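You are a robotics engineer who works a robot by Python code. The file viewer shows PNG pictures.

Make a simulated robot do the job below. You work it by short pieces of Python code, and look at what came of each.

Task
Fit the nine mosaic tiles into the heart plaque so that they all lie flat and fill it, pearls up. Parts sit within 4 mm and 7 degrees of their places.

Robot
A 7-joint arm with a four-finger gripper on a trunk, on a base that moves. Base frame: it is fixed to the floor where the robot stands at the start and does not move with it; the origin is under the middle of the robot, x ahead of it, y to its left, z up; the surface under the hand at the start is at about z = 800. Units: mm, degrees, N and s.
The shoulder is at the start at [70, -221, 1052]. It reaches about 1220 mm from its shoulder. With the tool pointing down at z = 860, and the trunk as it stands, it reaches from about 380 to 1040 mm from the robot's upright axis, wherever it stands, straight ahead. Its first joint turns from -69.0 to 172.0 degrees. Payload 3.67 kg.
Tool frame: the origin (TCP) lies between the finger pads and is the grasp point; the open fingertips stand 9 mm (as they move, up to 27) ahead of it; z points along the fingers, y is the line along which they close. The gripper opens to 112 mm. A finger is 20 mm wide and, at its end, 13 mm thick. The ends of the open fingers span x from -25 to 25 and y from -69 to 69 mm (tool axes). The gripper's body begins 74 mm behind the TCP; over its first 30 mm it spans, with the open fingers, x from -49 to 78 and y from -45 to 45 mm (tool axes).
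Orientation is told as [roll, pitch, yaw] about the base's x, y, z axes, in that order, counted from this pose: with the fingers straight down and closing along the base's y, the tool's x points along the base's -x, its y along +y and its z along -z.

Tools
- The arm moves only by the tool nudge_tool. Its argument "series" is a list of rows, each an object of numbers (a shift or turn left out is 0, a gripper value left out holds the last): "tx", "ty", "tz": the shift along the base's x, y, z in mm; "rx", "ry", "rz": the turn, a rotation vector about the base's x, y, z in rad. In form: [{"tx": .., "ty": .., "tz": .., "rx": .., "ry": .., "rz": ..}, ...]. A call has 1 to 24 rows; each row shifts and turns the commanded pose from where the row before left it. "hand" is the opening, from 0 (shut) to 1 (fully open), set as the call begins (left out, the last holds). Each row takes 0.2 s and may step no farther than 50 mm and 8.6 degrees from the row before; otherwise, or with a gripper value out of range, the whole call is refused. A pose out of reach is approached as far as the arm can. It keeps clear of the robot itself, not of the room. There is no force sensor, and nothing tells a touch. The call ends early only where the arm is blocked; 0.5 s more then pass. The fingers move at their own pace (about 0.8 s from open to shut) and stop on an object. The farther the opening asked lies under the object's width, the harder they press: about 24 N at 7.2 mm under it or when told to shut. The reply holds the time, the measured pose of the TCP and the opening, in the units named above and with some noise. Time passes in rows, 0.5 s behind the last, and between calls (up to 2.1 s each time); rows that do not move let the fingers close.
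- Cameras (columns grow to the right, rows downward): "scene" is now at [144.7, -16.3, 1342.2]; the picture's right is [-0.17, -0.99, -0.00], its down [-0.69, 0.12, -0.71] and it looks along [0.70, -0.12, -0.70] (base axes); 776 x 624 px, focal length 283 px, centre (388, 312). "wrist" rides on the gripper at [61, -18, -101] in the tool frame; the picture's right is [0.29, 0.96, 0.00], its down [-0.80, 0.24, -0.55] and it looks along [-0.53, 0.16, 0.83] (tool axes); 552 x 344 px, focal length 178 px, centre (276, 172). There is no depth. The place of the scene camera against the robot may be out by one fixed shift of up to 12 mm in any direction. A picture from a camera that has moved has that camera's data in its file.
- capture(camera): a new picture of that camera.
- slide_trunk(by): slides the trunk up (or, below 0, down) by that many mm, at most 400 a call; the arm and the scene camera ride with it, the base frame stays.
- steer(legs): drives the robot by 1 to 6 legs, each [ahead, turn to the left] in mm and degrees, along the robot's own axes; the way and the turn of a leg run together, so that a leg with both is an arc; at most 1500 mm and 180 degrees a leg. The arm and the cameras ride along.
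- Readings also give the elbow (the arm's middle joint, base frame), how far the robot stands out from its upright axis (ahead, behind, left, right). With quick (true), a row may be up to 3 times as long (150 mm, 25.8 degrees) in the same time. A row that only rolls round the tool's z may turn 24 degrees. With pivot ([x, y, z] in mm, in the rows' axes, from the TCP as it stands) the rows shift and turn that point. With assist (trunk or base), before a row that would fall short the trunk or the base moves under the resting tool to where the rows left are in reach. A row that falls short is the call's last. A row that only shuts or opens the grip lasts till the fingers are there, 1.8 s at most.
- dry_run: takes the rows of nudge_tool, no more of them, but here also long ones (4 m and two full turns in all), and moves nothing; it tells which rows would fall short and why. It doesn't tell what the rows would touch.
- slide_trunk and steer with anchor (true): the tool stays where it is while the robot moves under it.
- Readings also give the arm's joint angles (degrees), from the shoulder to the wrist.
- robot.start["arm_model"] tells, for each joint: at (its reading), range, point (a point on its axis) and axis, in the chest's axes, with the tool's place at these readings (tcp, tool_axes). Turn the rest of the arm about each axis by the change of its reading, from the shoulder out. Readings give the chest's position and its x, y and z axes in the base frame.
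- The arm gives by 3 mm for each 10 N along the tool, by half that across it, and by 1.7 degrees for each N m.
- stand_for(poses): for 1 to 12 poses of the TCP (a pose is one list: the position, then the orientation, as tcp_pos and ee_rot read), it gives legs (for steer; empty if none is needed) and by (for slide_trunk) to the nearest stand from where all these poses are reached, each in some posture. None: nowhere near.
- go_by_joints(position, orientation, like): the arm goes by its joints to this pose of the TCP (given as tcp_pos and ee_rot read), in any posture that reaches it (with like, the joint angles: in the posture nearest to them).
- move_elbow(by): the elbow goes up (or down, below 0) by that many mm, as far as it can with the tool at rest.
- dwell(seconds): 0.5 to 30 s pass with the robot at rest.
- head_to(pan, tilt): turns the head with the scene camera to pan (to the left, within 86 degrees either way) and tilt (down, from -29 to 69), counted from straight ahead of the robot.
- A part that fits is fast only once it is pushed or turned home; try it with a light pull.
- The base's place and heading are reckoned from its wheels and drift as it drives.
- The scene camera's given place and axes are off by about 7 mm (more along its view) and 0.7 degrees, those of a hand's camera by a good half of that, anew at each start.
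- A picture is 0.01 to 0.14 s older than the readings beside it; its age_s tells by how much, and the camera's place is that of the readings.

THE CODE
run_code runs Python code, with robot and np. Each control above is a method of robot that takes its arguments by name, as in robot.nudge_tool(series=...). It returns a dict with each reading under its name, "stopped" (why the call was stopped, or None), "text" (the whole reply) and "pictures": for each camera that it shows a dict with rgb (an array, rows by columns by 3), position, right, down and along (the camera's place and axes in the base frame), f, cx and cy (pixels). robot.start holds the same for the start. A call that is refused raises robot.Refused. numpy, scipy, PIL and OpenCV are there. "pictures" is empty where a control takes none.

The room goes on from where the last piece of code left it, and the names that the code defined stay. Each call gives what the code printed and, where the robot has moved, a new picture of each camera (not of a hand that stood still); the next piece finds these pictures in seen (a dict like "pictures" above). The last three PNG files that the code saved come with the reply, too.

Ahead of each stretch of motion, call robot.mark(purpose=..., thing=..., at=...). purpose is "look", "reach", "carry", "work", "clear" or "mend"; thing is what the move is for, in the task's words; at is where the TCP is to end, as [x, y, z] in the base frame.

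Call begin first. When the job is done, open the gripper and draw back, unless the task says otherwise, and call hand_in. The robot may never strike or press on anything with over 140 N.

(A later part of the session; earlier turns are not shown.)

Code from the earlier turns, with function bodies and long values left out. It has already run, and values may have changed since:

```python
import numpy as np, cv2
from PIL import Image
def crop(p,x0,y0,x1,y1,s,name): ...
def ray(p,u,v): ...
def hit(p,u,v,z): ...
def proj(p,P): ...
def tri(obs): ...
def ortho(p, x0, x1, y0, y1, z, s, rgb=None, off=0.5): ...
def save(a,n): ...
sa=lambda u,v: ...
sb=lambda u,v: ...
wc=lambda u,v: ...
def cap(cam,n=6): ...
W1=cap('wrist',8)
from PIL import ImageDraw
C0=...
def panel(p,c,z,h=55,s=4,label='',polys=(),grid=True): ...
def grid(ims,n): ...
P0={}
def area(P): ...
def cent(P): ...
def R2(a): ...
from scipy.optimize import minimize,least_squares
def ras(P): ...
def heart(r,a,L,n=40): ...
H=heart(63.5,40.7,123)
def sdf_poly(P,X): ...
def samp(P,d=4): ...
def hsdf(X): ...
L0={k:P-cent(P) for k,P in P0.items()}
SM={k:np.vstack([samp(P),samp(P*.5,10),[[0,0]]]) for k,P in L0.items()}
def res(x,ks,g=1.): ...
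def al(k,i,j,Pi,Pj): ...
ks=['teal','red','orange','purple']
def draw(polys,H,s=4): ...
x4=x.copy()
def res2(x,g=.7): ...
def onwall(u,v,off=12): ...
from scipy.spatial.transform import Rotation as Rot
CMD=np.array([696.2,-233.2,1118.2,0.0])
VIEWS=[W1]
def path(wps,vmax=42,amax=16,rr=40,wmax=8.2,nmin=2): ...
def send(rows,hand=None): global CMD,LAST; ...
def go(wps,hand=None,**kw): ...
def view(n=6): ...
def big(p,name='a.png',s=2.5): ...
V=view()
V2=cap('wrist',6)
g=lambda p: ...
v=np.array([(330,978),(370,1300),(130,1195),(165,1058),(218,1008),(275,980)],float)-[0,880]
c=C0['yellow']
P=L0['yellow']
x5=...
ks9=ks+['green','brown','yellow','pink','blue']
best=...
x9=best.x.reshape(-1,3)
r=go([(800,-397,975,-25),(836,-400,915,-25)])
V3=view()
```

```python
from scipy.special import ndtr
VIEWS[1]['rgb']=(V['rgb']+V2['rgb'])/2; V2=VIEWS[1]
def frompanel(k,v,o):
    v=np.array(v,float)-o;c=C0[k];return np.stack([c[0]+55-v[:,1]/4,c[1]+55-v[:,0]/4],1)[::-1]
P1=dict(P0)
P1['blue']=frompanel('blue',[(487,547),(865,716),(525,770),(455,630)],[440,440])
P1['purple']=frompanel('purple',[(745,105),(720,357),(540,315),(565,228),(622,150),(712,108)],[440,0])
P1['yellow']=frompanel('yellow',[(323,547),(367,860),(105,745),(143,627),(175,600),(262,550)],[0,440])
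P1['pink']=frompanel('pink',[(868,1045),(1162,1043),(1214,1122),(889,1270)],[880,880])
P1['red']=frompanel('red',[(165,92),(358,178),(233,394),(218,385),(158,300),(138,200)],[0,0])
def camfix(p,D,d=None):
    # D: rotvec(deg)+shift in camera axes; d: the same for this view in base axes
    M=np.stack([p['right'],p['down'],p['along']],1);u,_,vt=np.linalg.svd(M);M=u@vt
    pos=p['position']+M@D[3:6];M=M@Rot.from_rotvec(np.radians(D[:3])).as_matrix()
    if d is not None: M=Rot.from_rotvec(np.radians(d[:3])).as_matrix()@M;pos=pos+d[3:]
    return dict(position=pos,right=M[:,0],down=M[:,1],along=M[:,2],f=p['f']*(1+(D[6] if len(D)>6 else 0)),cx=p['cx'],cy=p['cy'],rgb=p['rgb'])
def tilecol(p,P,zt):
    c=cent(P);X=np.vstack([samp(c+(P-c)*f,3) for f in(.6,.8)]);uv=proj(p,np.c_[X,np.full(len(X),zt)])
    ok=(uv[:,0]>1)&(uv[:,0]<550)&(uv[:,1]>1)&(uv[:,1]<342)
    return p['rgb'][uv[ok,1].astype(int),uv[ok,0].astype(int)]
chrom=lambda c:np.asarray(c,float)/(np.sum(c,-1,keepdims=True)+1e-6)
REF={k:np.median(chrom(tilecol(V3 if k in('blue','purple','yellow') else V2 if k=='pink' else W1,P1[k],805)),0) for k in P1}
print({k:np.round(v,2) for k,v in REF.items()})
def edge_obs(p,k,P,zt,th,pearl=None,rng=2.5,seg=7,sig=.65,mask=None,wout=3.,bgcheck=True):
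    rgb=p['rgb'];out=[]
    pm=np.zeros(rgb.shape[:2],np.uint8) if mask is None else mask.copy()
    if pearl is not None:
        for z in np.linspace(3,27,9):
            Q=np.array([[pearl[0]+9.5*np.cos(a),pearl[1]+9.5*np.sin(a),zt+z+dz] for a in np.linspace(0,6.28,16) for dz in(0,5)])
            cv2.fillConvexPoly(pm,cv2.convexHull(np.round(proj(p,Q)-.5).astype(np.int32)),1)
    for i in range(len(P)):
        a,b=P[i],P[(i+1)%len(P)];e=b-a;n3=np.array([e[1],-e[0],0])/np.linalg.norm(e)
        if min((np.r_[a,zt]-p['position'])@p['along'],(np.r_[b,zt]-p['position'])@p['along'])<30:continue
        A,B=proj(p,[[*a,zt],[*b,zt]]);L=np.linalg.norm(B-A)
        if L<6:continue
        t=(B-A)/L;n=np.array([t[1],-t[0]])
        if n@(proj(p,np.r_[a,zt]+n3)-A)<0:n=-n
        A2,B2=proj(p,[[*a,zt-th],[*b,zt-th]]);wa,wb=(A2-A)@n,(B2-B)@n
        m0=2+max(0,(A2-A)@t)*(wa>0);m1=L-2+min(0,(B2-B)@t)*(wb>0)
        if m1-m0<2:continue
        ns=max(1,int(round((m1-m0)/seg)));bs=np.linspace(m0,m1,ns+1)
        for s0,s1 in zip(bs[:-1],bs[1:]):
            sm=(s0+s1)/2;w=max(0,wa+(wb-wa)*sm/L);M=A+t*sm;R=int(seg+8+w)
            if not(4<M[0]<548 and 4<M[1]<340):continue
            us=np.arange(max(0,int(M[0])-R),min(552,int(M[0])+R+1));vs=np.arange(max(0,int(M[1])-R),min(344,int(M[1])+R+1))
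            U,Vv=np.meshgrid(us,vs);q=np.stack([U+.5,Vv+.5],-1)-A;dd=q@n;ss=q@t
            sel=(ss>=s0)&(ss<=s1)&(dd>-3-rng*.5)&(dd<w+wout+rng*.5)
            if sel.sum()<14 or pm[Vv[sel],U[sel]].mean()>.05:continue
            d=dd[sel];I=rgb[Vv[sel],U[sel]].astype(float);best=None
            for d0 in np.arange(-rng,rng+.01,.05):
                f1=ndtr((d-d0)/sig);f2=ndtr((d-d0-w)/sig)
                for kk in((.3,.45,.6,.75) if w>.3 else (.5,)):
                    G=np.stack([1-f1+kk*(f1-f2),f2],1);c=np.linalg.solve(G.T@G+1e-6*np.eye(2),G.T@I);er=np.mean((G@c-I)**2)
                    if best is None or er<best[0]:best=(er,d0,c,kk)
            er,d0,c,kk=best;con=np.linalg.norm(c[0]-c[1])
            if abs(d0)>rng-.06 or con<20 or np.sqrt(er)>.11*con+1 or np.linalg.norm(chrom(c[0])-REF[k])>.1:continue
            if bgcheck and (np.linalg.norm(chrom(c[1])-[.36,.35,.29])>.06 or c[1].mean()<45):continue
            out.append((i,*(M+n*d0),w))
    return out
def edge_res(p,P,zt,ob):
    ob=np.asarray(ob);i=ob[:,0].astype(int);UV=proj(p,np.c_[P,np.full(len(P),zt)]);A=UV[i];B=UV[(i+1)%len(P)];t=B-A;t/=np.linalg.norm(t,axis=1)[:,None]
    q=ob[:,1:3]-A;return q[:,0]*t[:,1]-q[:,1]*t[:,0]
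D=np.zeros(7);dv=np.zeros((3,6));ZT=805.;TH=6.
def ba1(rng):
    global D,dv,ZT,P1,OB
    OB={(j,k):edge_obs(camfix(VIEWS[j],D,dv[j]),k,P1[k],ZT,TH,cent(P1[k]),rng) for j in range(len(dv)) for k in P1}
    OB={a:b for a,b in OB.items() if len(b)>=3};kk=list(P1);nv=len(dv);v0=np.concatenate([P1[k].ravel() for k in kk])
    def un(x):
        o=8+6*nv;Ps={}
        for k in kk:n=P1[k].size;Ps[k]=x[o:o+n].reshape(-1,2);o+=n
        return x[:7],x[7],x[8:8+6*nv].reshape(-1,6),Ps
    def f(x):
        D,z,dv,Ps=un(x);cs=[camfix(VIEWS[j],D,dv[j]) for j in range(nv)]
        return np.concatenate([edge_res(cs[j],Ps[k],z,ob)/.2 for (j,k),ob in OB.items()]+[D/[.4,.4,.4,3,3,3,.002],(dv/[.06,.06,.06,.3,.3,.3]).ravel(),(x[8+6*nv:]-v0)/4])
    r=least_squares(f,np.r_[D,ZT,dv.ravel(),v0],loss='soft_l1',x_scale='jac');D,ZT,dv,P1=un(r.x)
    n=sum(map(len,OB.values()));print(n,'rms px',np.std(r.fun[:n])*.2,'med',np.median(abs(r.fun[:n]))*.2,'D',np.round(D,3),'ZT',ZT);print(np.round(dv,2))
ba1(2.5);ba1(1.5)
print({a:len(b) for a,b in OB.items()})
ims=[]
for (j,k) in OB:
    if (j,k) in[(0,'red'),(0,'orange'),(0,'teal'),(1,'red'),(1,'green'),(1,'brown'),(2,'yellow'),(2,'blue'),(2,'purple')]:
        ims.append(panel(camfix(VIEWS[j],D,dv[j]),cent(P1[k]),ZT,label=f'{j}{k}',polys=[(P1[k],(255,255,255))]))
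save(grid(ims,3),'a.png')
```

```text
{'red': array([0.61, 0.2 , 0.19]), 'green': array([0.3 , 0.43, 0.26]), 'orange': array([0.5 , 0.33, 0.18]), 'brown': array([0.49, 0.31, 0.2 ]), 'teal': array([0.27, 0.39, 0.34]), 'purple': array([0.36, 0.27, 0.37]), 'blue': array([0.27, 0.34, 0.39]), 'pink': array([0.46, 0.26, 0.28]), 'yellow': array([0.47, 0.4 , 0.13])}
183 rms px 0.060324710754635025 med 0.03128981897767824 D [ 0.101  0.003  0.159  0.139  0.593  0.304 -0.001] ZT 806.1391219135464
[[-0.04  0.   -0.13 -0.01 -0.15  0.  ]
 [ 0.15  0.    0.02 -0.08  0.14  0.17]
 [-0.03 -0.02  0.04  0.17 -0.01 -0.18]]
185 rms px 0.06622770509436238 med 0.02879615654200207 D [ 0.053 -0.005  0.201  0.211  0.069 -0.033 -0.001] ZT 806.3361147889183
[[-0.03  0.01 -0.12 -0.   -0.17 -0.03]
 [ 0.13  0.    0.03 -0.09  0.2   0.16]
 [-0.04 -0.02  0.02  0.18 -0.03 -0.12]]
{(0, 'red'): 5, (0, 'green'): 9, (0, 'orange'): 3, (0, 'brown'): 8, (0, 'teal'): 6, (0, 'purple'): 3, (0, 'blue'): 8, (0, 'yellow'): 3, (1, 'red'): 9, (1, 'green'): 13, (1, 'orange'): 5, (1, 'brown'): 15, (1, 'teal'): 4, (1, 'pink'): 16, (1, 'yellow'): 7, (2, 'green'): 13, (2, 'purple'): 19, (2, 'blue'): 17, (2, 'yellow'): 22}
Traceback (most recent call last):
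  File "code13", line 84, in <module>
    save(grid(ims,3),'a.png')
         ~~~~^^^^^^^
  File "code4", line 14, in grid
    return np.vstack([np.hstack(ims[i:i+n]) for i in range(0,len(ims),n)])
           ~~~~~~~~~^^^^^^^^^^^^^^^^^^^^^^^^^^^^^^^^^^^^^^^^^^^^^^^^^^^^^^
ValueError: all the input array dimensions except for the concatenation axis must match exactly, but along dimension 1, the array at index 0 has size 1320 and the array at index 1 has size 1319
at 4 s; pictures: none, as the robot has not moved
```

```python
def ortho(p,x0,x1,y0,y1,z,s,rgb=None,off=0.5):
    xs=x1-(np.arange(int(round((x1-x0)*s)))+.5)/s; ys=y1-(np.arange(int(round((y1-y0)*s)))+.5)/s
    X,Y=np.meshgrid(xs,ys,indexing='ij')
    uv=proj(p,np.stack([X,Y,np.full_like(X,z)],-1)).astype(np.float32)-off
    return cv2.remap(p['rgb'] if rgb is None else rgb,uv[...,0],uv[...,1],cv2.INTER_CUBIC)
CF=lambda j:camfix(VIEWS[j],D,dv[j] if j<len(dv) else None)
ims=[]
for (j,k) in [(0,'red'),(0,'orange'),(0,'teal'),(1,'red'),(1,'green'),(1,'brown'),(2,'yellow'),(2,'blue'),(2,'purple')]:
    ims.append(panel(CF(j),cent(P1[k]),ZT,label=f'{j}{k}',polys=[(P1[k],(255,255,255))]))
save(grid(ims,3),'a.png')
def zoom(p,uv,h=25,s=9,lines=(),pts=()):
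    u0,v0=int(uv[0])-h,int(uv[1])-h
    M=np.array([[s,0,-u0*s+(s-1)/2],[0,s,-v0*s+(s-1)/2]],float)
    a=np.clip(cv2.warpAffine(p['rgb'].astype(np.float32),M,(2*h*s,2*h*s),flags=cv2.INTER_CUBIC),0,255).astype(np.uint8)
    im=Image.fromarray(a);d=ImageDraw.Draw(im);d.text((2,2),f'{u0},{v0}')
    for L in lines:d.line([((q[0]-u0)*s,(q[1]-v0)*s) for q in L],fill=(255,0,255))
    for q in pts:x,y=(q[0]-u0)*s,(q[1]-v0)*s;d.ellipse([x-2,y-2,x+2,y+2],fill=(0,255,255))
    return np.array(im)
ims=[]
for (j,k) in [(1,'teal'),(1,'brown'),(1,'red'),(1,'pink'),(2,'green'),(2,'yellow'),(2,'blue'),(2,'purple'),(1,'yellow')]:
    c=cent(P1[k]);q=proj(CF(j),[[*c,ZT+z] for z in(0,10,20,30)]);ims.append(zoom(CF(j),q[1],h=20,s=11,pts=q))
save(grid(ims,3),'b.png')
save(cv2.resize(V3['rgb'][100:250,200:380],None,fx=7,fy=7,interpolation=cv2.INTER_CUBIC)*1.6,'c.png')
```

```text
at 4 s; pictures: a.png, b.png, c.png
```

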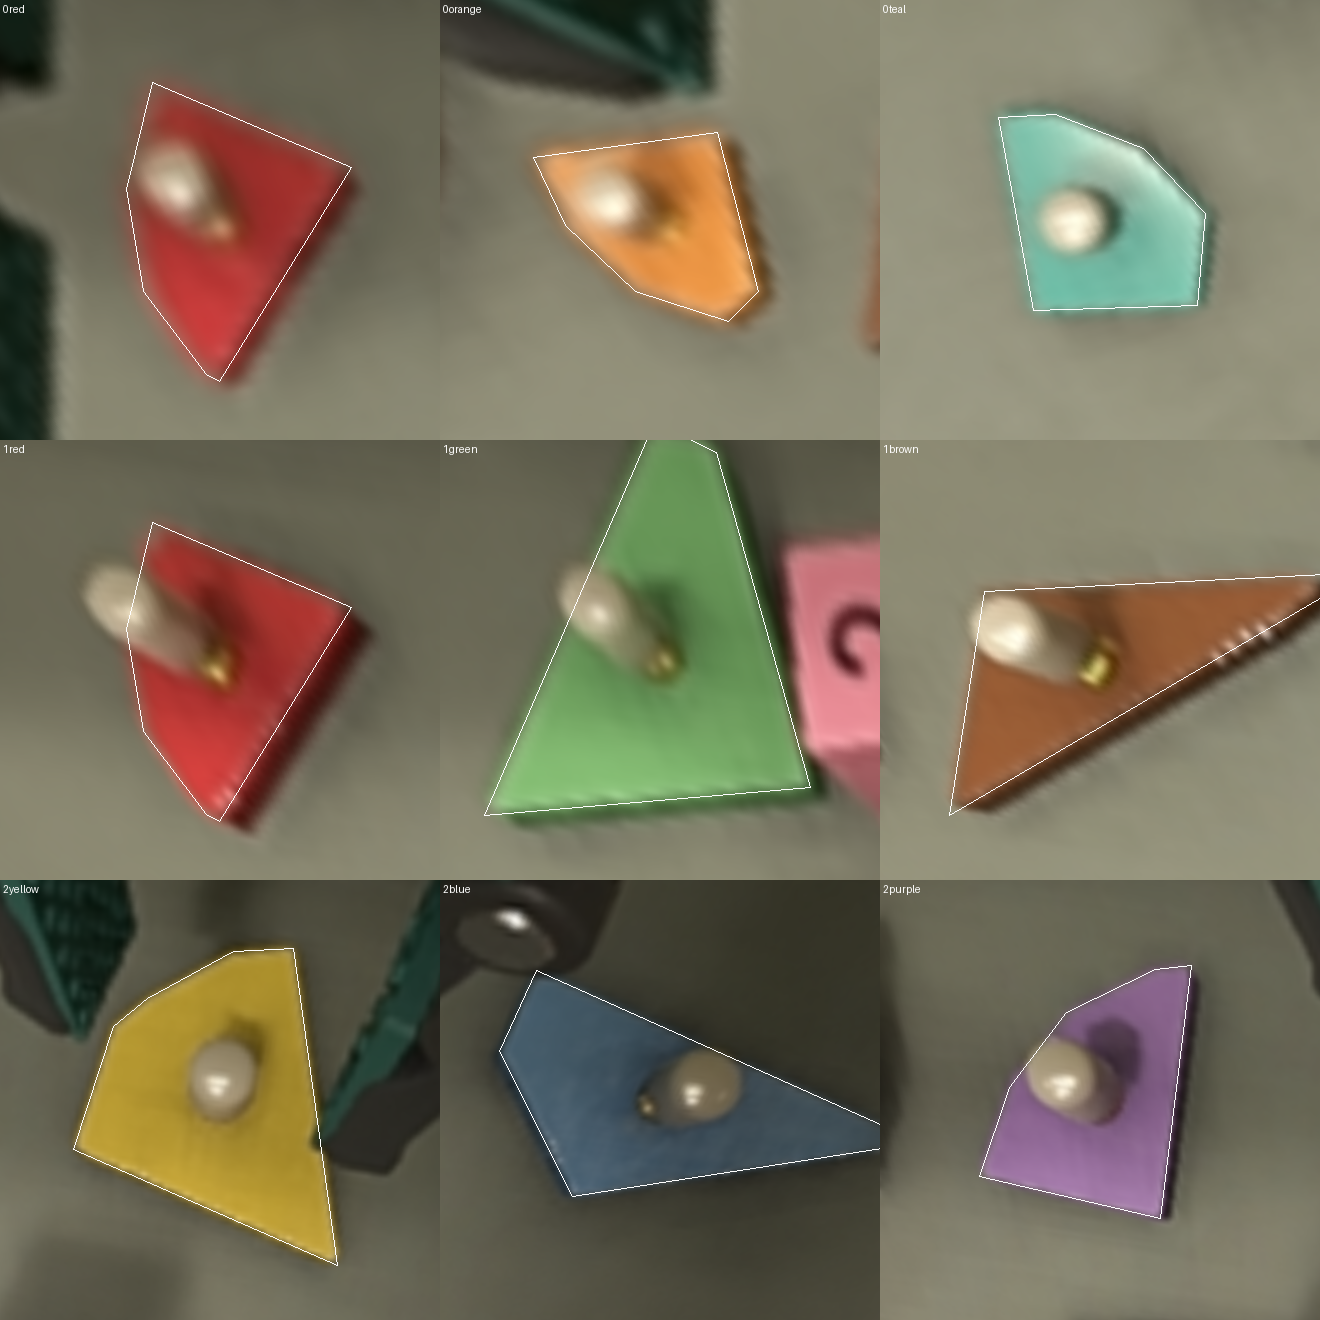

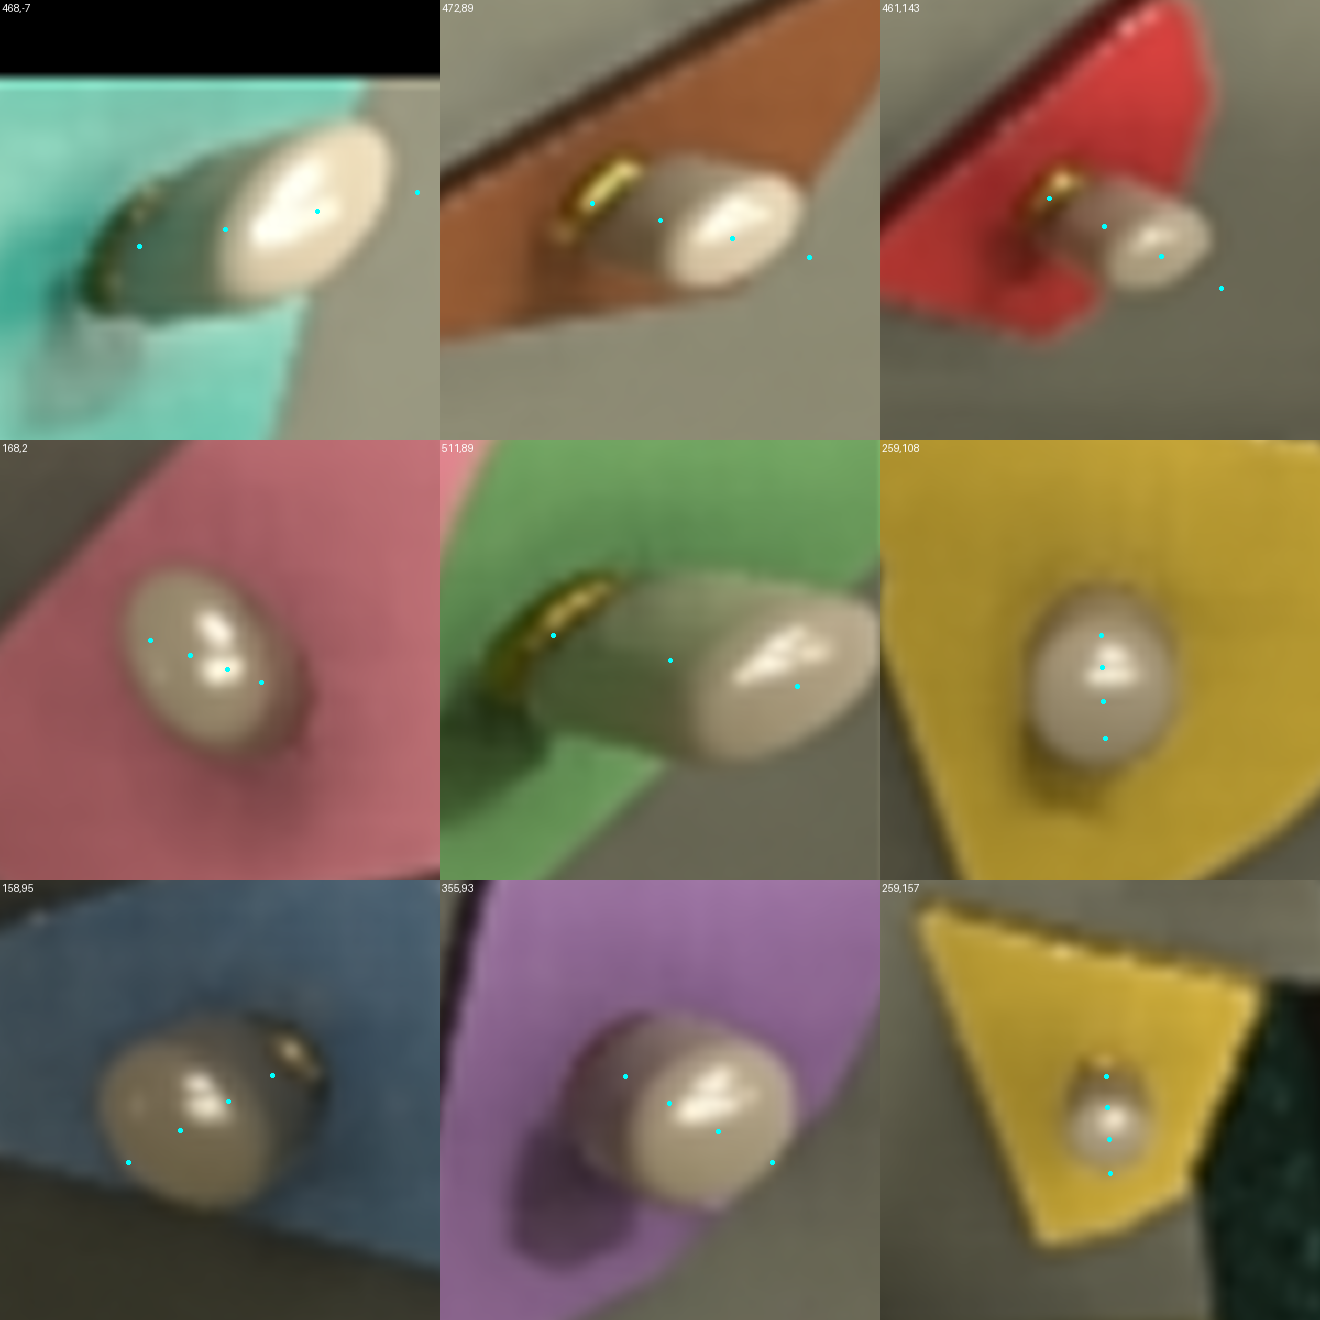

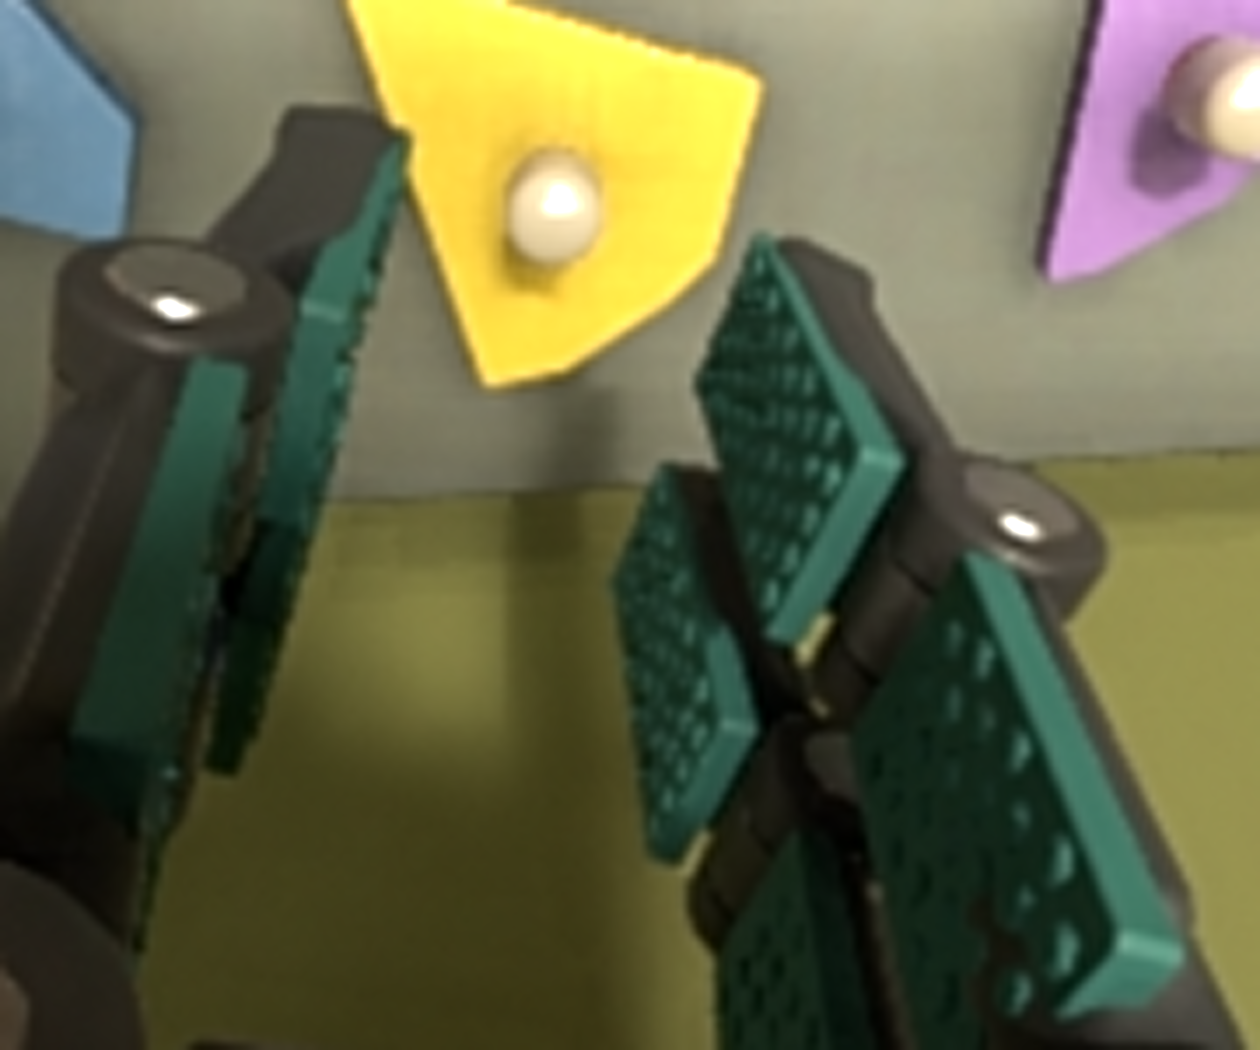

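```python
def Rtool(rot): return Rot.from_euler('xyz',rot,degrees=True).as_matrix()@np.diag([-1.,1,-1])
def incam(p,c=None):
    c=c or p;R=Rtool(p['rot']);return dict(position=R.T@(c['position']-p['tcp']),right=R.T@c['right'],down=R.T@c['down'],along=R.T@c['along'],f=c['f'],cx=276.,cy=172.,rgb=p['rgb'])
for p in VIEWS: c=incam(p);print(np.round(c['position'],2),np.round(c['right'],4),np.round(c['along'],4))
c=incam(V3,camfix(V3,D))
def hity(c,u,v,y): d=ray(c,u,v);return c['position']+d*(y-c['position'][1])/d[1]
for q in[(757,235),(697,383),(665,467),(612,580),(862,462),(768,640),(722,728),(650,850)]:print(q,np.round(hity(c,200+q[0]/7,100+q[1]/7,18.4),1))
for q in[(757,235),(697,383),(665,467),(612,580),(410,133)]:print(q,np.round(hit(c,200+q[0]/7,100+q[1]/7,27),1))
c=incam(W1,camfix(W1,D))
save(cv2.resize(W1['rgb'][90:230,150:400],None,fx=5.5,fy=5.5,interpolation=cv2.INTER_CUBIC)*1.6,'c.png')
def circ(c,z,r,n=40): a=np.linspace(0,2*np.pi,n);return np.c_[c[0]+r*np.cos(a),c[1]+r*np.sin(a),np.full(n,z)]
ims=[]
for (j,k) in [(1,'teal'),(1,'brown'),(1,'red'),(1,'pink'),(2,'green'),(2,'yellow'),(2,'blue'),(2,'purple'),(1,'yellow')]:
    c=cent(P1[k]);q=proj(CF(j),[[*c,ZT+z] for z in(0,10,20,30)]);ims.append(zoom(CF(j),q[1],h=20,s=11,lines=[proj(CF(j),circ(c,ZT+z,r)) for z,r in[(0,6),(17,7)]]))
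save(grid(ims,3),'b.png');print({k:np.round(cent(P),1) for k,P in P1.items()})
```

```text
[  63.22  -19.9  -100.61] [ 0.2895  0.9572 -0.001 ] [-0.5287  0.1607  0.8335]
[ 61.95 -20.12 -99.61] [ 2.887e-01  9.575e-01 -9.000e-04] [-0.5304  0.1605  0.8325]
[  62.51  -19.17 -101.62] [0.2876 0.9578 0.0012] [-0.5299  0.1581  0.8332]
(757, 235) [21.9 18.4 25.5]
(697, 383) [ 3.6 18.4 24.8]
(665, 467) [-7.5 18.4 23.7]
(612, 580) [-26.8  18.4  26. ]
(862, 462) [ 23.1  18.4 -23. ]
(768, 640) [  5.1  18.4 -22.7]
(722, 728) [ -5.2  18.4 -22.7]
(650, 850) [-23.5  18.4 -21. ]
(757, 235) [21.4 18.9 27. ]
(697, 383) [ 2.6 19.  27. ]
(665, 467) [-9.3 19.4 27. ]
(612, 580) [-27.5  18.7  27. ]
(410, 133) [ 21.5 -19.9  27. ]
{'red': array([865.4, -12.8]), 'green': array([ 859.5, -124.7]), 'orange': array([753.6,  42.3]), 'brown': array([758.3, -45.2]), 'teal': array([ 633. , -109.3]), 'purple': array([ 839.8, -291.2]), 'blue': array([ 810.4, -507.2]), 'pink': array([ 587.7, -481.2]), 'yellow': array([ 841.8, -398.9])}
at 4 s; pictures: c.png, b.png
```

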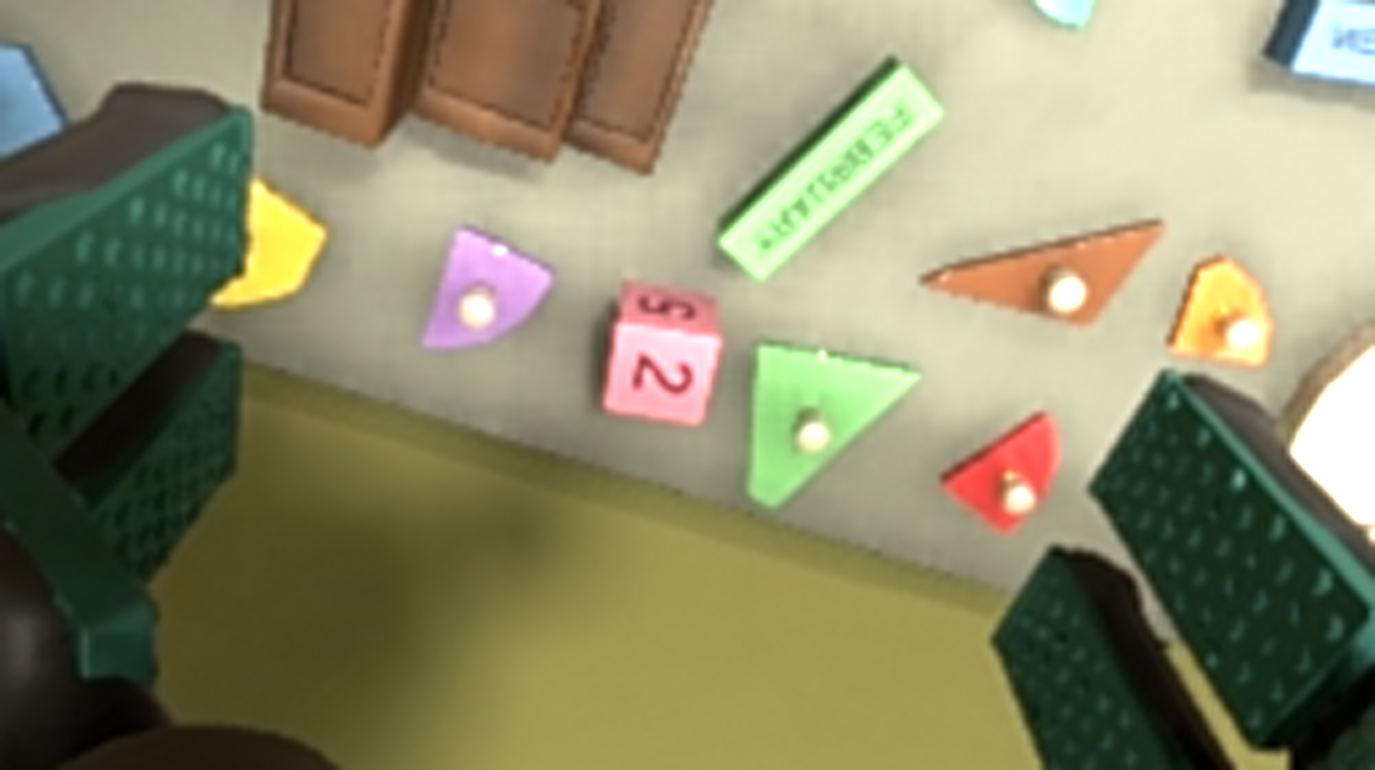

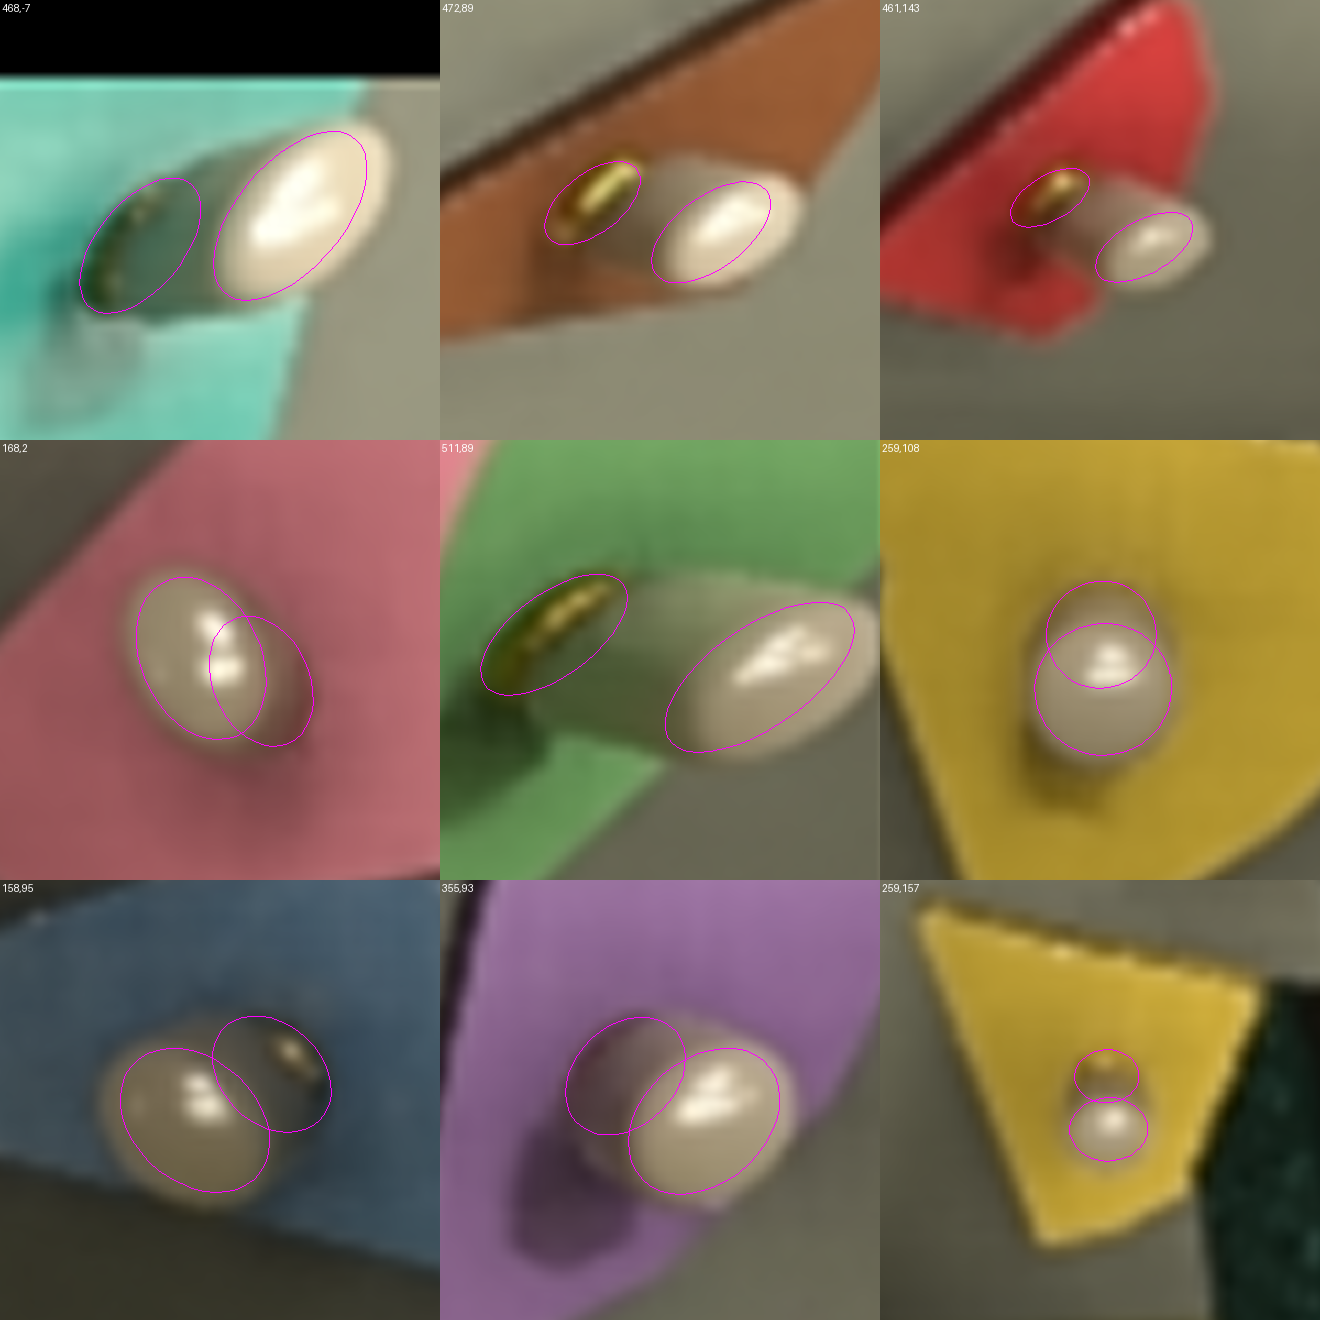

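```python
for p in VIEWS[1:]:
    R=Rtool([0,0,p['cmd'][3]]);print(np.round(R.T@(p['position']-p['cmd'][:3]),2),np.round(R.T@p['right'],4),np.round(R.T@p['along'],4))
TC=dict(position=np.array([62.6,-19.7,-100.6]),right=np.array([.2886,.9575,-.0002]),along=np.array([-.5297,.1598,.8331]),f=177.6,cx=276.,cy=172.,rgb=None);TC['down']=np.cross(TC['along'],TC['right'])
c=camfix(TC,D)
FW=[(1165,372),(1090,488),(1052,548),(990,640),(250,110),(245,265),(240,345),(235,465)]
for q in FW:print(q,np.round(hit(c,150+q[0]/5.5,90+q[1]/5.5,9),1),np.round(hity(c,150+q[0]/5.5,90+q[1]/5.5,56 if q[0]>600 else -56),1))
ims=[zoom(W1,(150+q[0]/5.5,90+q[1]/5.5),h=10,s=16,pts=[(150+q[0]/5.5,90+q[1]/5.5)]) for q in FW]+[zoom(V3,(200+q[0]/7,100+q[1]/7),h=10,s=16,pts=[(200+q[0]/7,100+q[1]/7)]) for q in [(757,235),(697,383),(665,467),(612,580),(410,133),(862,462),(768,640),(722,728)]]
save(255*(grid(ims,4)/255.)**.6,'a.png')
```

```text
[  62.32  -21.34 -102.5 ] [0.2903 0.957  0.0014] [-0.5272  0.1586  0.8349]
[  62.16  -20.27 -100.4 ] [0.2892 0.9572 0.0035] [-0.5267  0.1561  0.8356]
(1165, 372) [21.9 56.   9. ] [21.9 56.   9. ]
(1090, 488) [ 2.8 56.   9. ] [ 2.7 56.   9.1]
(1052, 548) [-8.3 56.   9. ] [-8.3 56.   8.9]
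(990, 640) [-27.5  55.6   9. ] [-28.   56.    9.6]
(250, 110) [ 22.1 -57.7   9. ] [ 24. -56.   4.]
(245, 265) [  3.4 -57.5   9. ] [  5.7 -56.    4.7]
(240, 345) [ -7.8 -57.6   9. ] [ -4.8 -56.    4.3]
(235, 465) [-26.9 -57.6   9. ] [-23.2 -56.    4.5]
at 4 s; pictures: a.png
```

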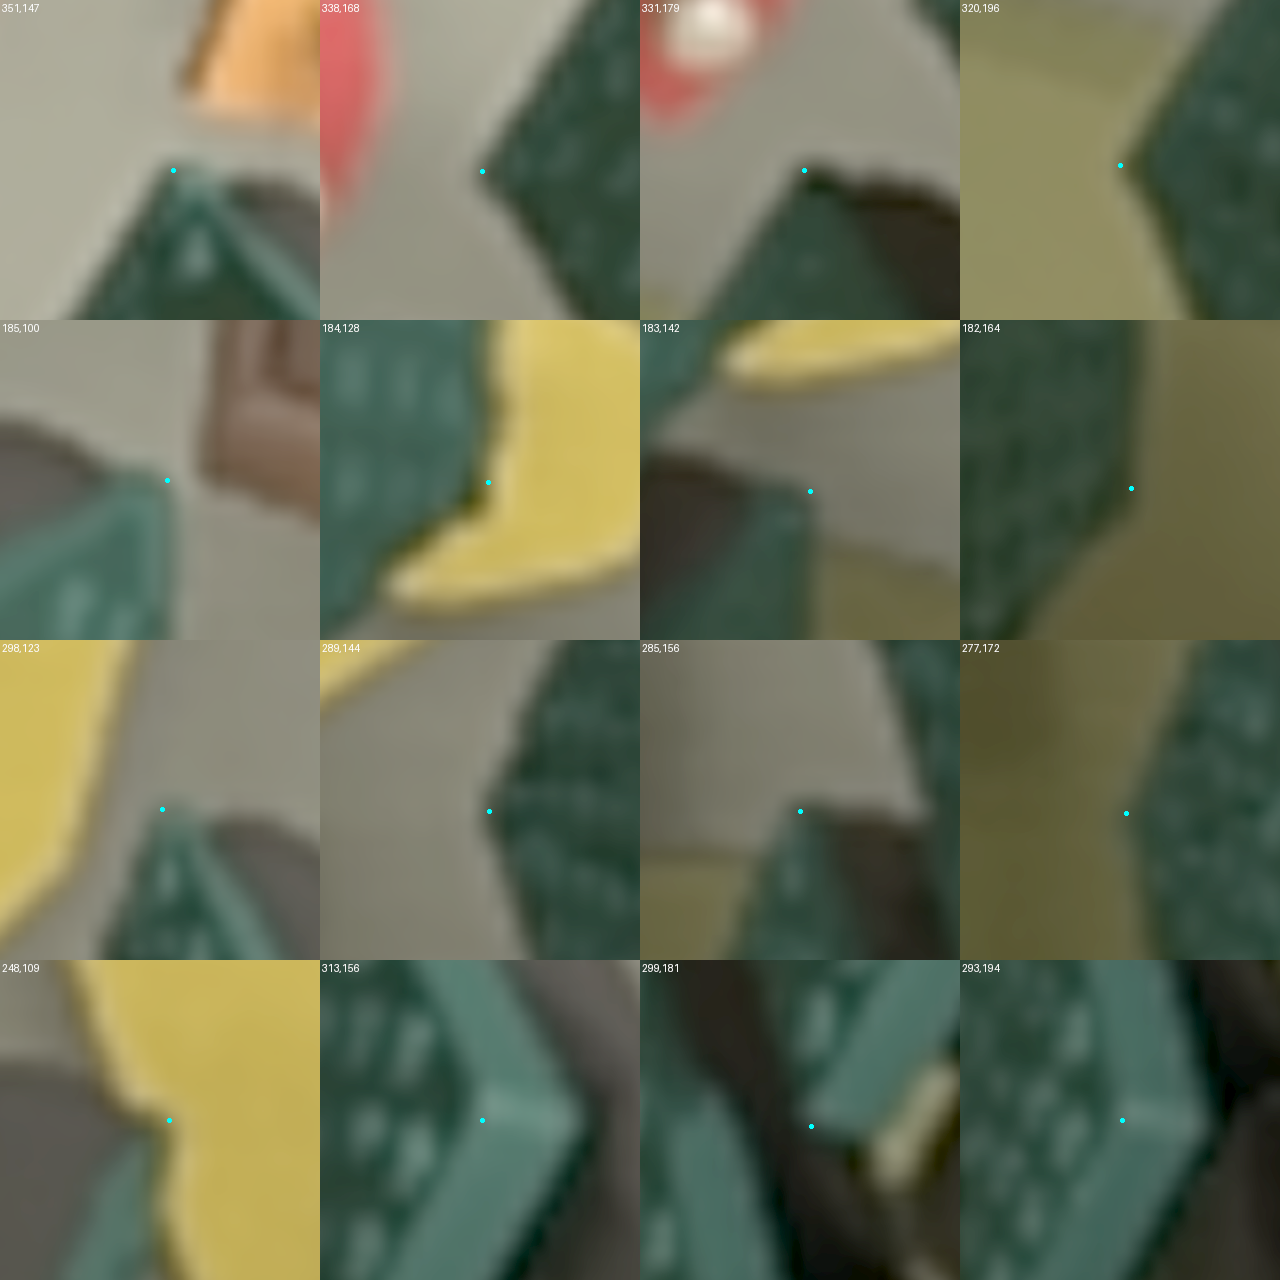

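```python
r=go([(840.1,-397.3,837.5,-25)],vmax=30,amax=12)
V4=view();big(V4)
R=Rtool([0,0,CMD[3]]);print(np.round(R.T@(V4['position']-CMD[:3]),2),np.round(R.T@V4['right'],4),np.round(R.T@V4['along'],4));c=incam(V4);print(c['position'],c['right'],c['along'])
c=cent(P1['yellow']);cf=camfix(V4,D);P=P1['yellow']
save(zoom(cf,(276,150),h=70,s=8,lines=[proj(cf,circ(c,ZT+z,r)) for z,r in[(0,6),(18,7.5)]]+[proj(cf,np.c_[np.vstack([P,P[:1]]),np.full(len(P)+1,ZT)])]),'a.png')
```

```text
t 5.4 rows 5 cmd [ 840.1 -397.3  837.5  -25. ] tcp [840.4, -396.9, 836.0] [-0.2, 0.1, -24.9] open 36.8 stop None elbow [477.6, -312.5, 1361.7] J [131.4, 9.6, -8.6, 84.4, 0.0, -46.4, 12.1] chest [-0.1, 0.2, 1051.0]
[  61.64  -19.48 -100.8 ] [0.2889 0.9574 0.0041] [-0.5286  0.1559  0.8344]
[  61.96037402  -20.21494998 -102.12207327] [0.28720777 0.95792631 0.0012575 ] [-0.53036152  0.15790463  0.8329295 ]
at 5 s; pictures: scene, wrist, a.png
```

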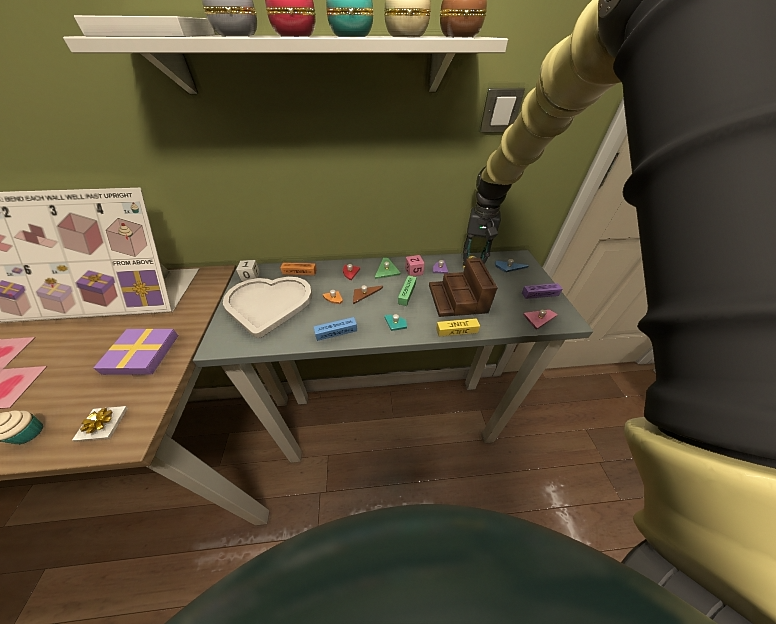

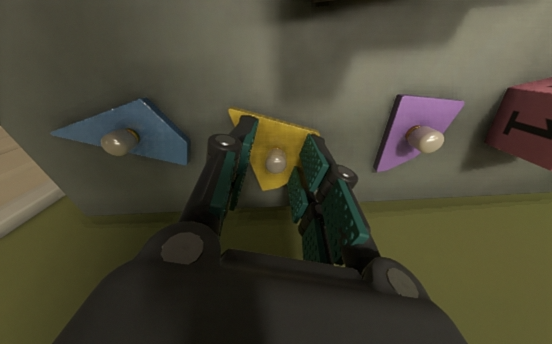

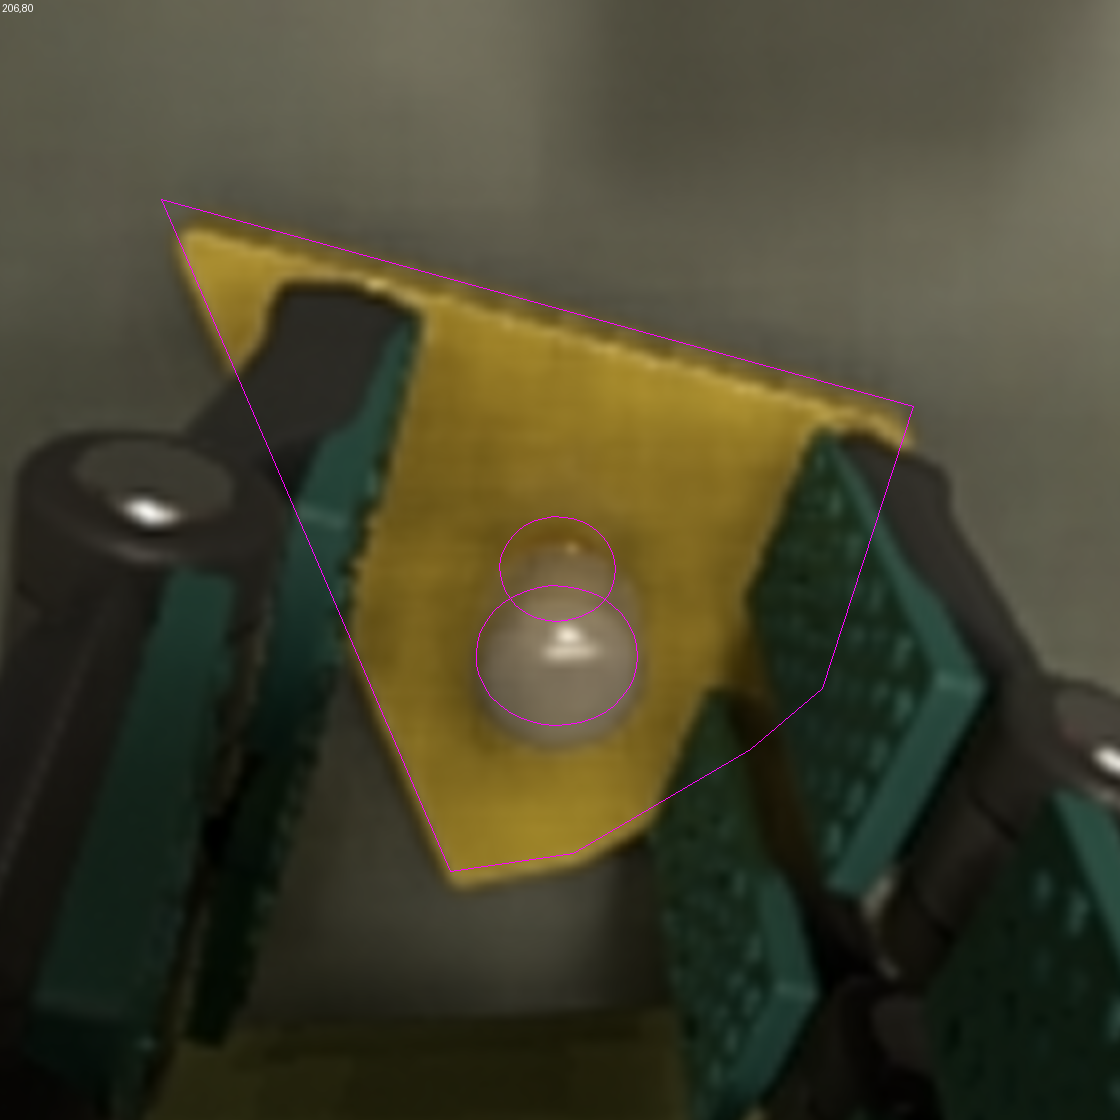

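```python
def ba1(rng,sr=.1,st=.5):
    global D,dv,ZT,P1,OB
    OB={(j,k):edge_obs(camfix(VIEWS[j],D,dv[j]),k,P1[k],ZT,TH,cent(P1[k]),rng) for j in range(len(dv)) for k in P1}
    OB={a:b for a,b in OB.items() if len(b)>=3};kk=list(P1);nv=len(dv);v0=np.concatenate([P1[k].ravel() for k in kk])
    def un(x):
        o=8+6*nv;Ps={}
        for k in kk:n=P1[k].size;Ps[k]=x[o:o+n].reshape(-1,2);o+=n
        return x[:7],x[7],x[8:8+6*nv].reshape(-1,6),Ps
    def f(x):
        D,z,dv,Ps=un(x);cs=[camfix(VIEWS[j],D,dv[j]) for j in range(nv)]
        return np.concatenate([edge_res(cs[j],Ps[k],z,ob)/.12 for (j,k),ob in OB.items()]+[D/[.4,.4,.4,3,3,3,.003],(dv/[sr,sr,sr,st,st,st]).ravel(),(x[8+6*nv:]-v0)/4])
    r=least_squares(f,np.r_[D,ZT,dv.ravel(),v0],loss='soft_l1',x_scale='jac');D,ZT,dv,P1=un(r.x)
    n=sum(map(len,OB.values()));print(n,'rms px',np.std(r.fun[:n])*.12,'med',np.median(abs(r.fun[:n]))*.12,'D',np.round(D,3),'ZT',ZT);print(np.round(dv,2))
dv=np.vstack([dv,np.zeros(6)])
ba1(3.5);ba1(1.5)
print({a:len(b) for a,b in OB.items()})
print(camfix(TC,D)['position'],{k:np.round(cent(P),1) for k,P in P1.items()})
ims=[]
for (j,k) in [(3,'yellow'),(3,'blue'),(3,'purple'),(2,'yellow'),(2,'blue'),(2,'purple')]:
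    ims.append(panel(CF(j),cent(P1[k]),ZT,label=f'{j}{k}',polys=[(P1[k],(255,255,255))]))
save(grid(ims,3)*1.3,'a.png')
```

```text
245 rms px 0.0793898210327259 med 0.03538905631166189 D [-0.085  0.043  0.225  0.099 -0.974 -0.689 -0.   ] ZT 806.8444779188612
[[-0.04 -0.01 -0.12 -0.02 -0.41  0.06]
 [ 0.08  0.02  0.    0.22  0.44  0.41]
 [-0.08 -0.11  0.01  0.33  0.1   0.07]
 [ 0.05  0.04  0.06 -0.49 -0.15 -0.95]]
250 rms px 0.07499326433473305 med 0.029923214417777455 D [-1.170e-01  1.050e-01  2.590e-01 -1.940e-01 -1.139e+00 -8.000e-01
 -1.000e-03] ZT 807.4213773649616
[[-0.06 -0.01 -0.12 -0.03 -0.49  0.08]
 [ 0.07  0.01  0.    0.19  0.5   0.37]
 [-0.05 -0.07  0.    0.44  0.08  0.06]
 [ 0.07  0.02  0.08 -0.56 -0.13 -0.81]]
{(0, 'red'): 5, (0, 'green'): 9, (0, 'orange'): 3, (0, 'brown'): 8, (0, 'teal'): 5, (0, 'purple'): 3, (0, 'blue'): 7, (0, 'yellow'): 3, (1, 'red'): 9, (1, 'green'): 13, (1, 'orange'): 5, (1, 'brown'): 14, (1, 'teal'): 5, (1, 'pink'): 16, (1, 'yellow'): 8, (2, 'green'): 13, (2, 'purple'): 19, (2, 'blue'): 17, (2, 'yellow'): 22, (3, 'purple'): 28, (3, 'blue'): 24, (3, 'yellow'): 14}
[  63.87631814  -20.28712615 -100.63580036] {'red': array([865.1, -12.7]), 'green': array([ 859.2, -124.7]), 'orange': array([753.3,  42.1]), 'brown': array([757.9, -45.3]), 'teal': array([ 632.5, -110. ]), 'purple': array([ 839.3, -291.3]), 'blue': array([ 809.9, -506.5]), 'pink': array([ 587.6, -480.5]), 'yellow': array([ 841.3, -398.7])}
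at 5 s; pictures: a.png
```

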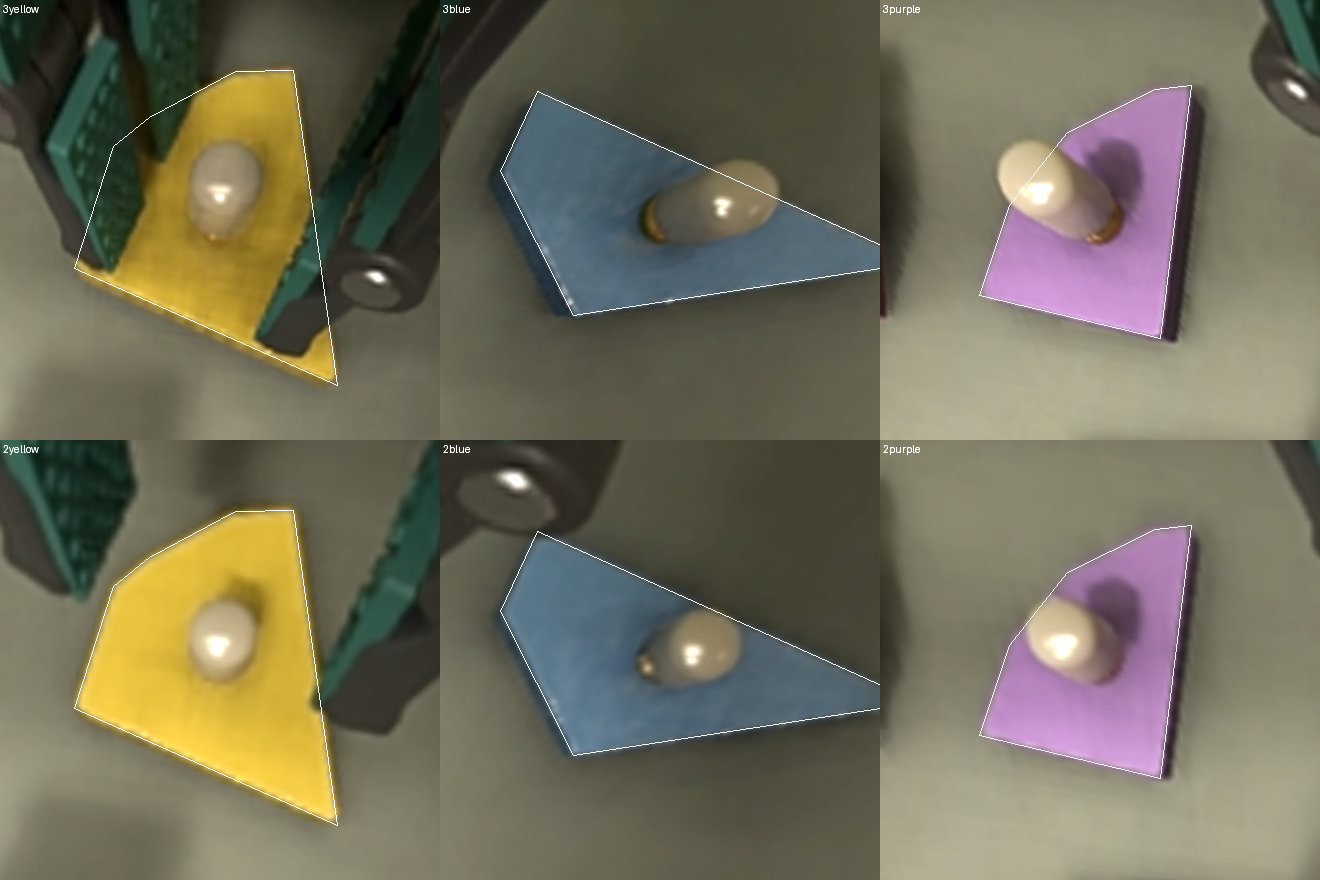

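```python
r=send([dict(tx=0.,ty=0.,tz=0.)],hand=0.0)
V5=view()
P=P1['yellow'];cf=camfix(V5,D,dv[3]);c=cent(P)
save(255*(zoom(cf,(276,150),h=70,s=8,lines=[proj(cf,circ(c,ZT+z,r)) for z,r in[(18,7.5)]]+[proj(cf,np.c_[np.vstack([P,P[:1]]),np.full(len(P)+1,ZT)])])/255.)**.7,'a.png')
print(V4['position'],V5['position'],V4['along'],V5['along'],V4['right'],V5['right'])
```

```text
t 5.9 rows 1 cmd [ 840.1 -397.3  837.5  -25. ] tcp [839.4, -398.8, 838.0] [-0.2, 0.2, -24.9] open 12.1 stop None elbow [477.2, -312.9, 1362.2] J [131.4, 9.6, -8.6, 84.4, 0.0, -46.5, 12.1] chest [0.0, 0.2, 1051.0]
[ 776.  -388.9  938.3] [ 775.5 -389.4  938.6] [ 0.545  -0.0821 -0.8344] [ 0.5455 -0.0809 -0.8342] [ 0.1428  0.9898 -0.0041] [ 0.1432  0.9897 -0.0025]
at 6 s; pictures: scene, wrist, a.png
```

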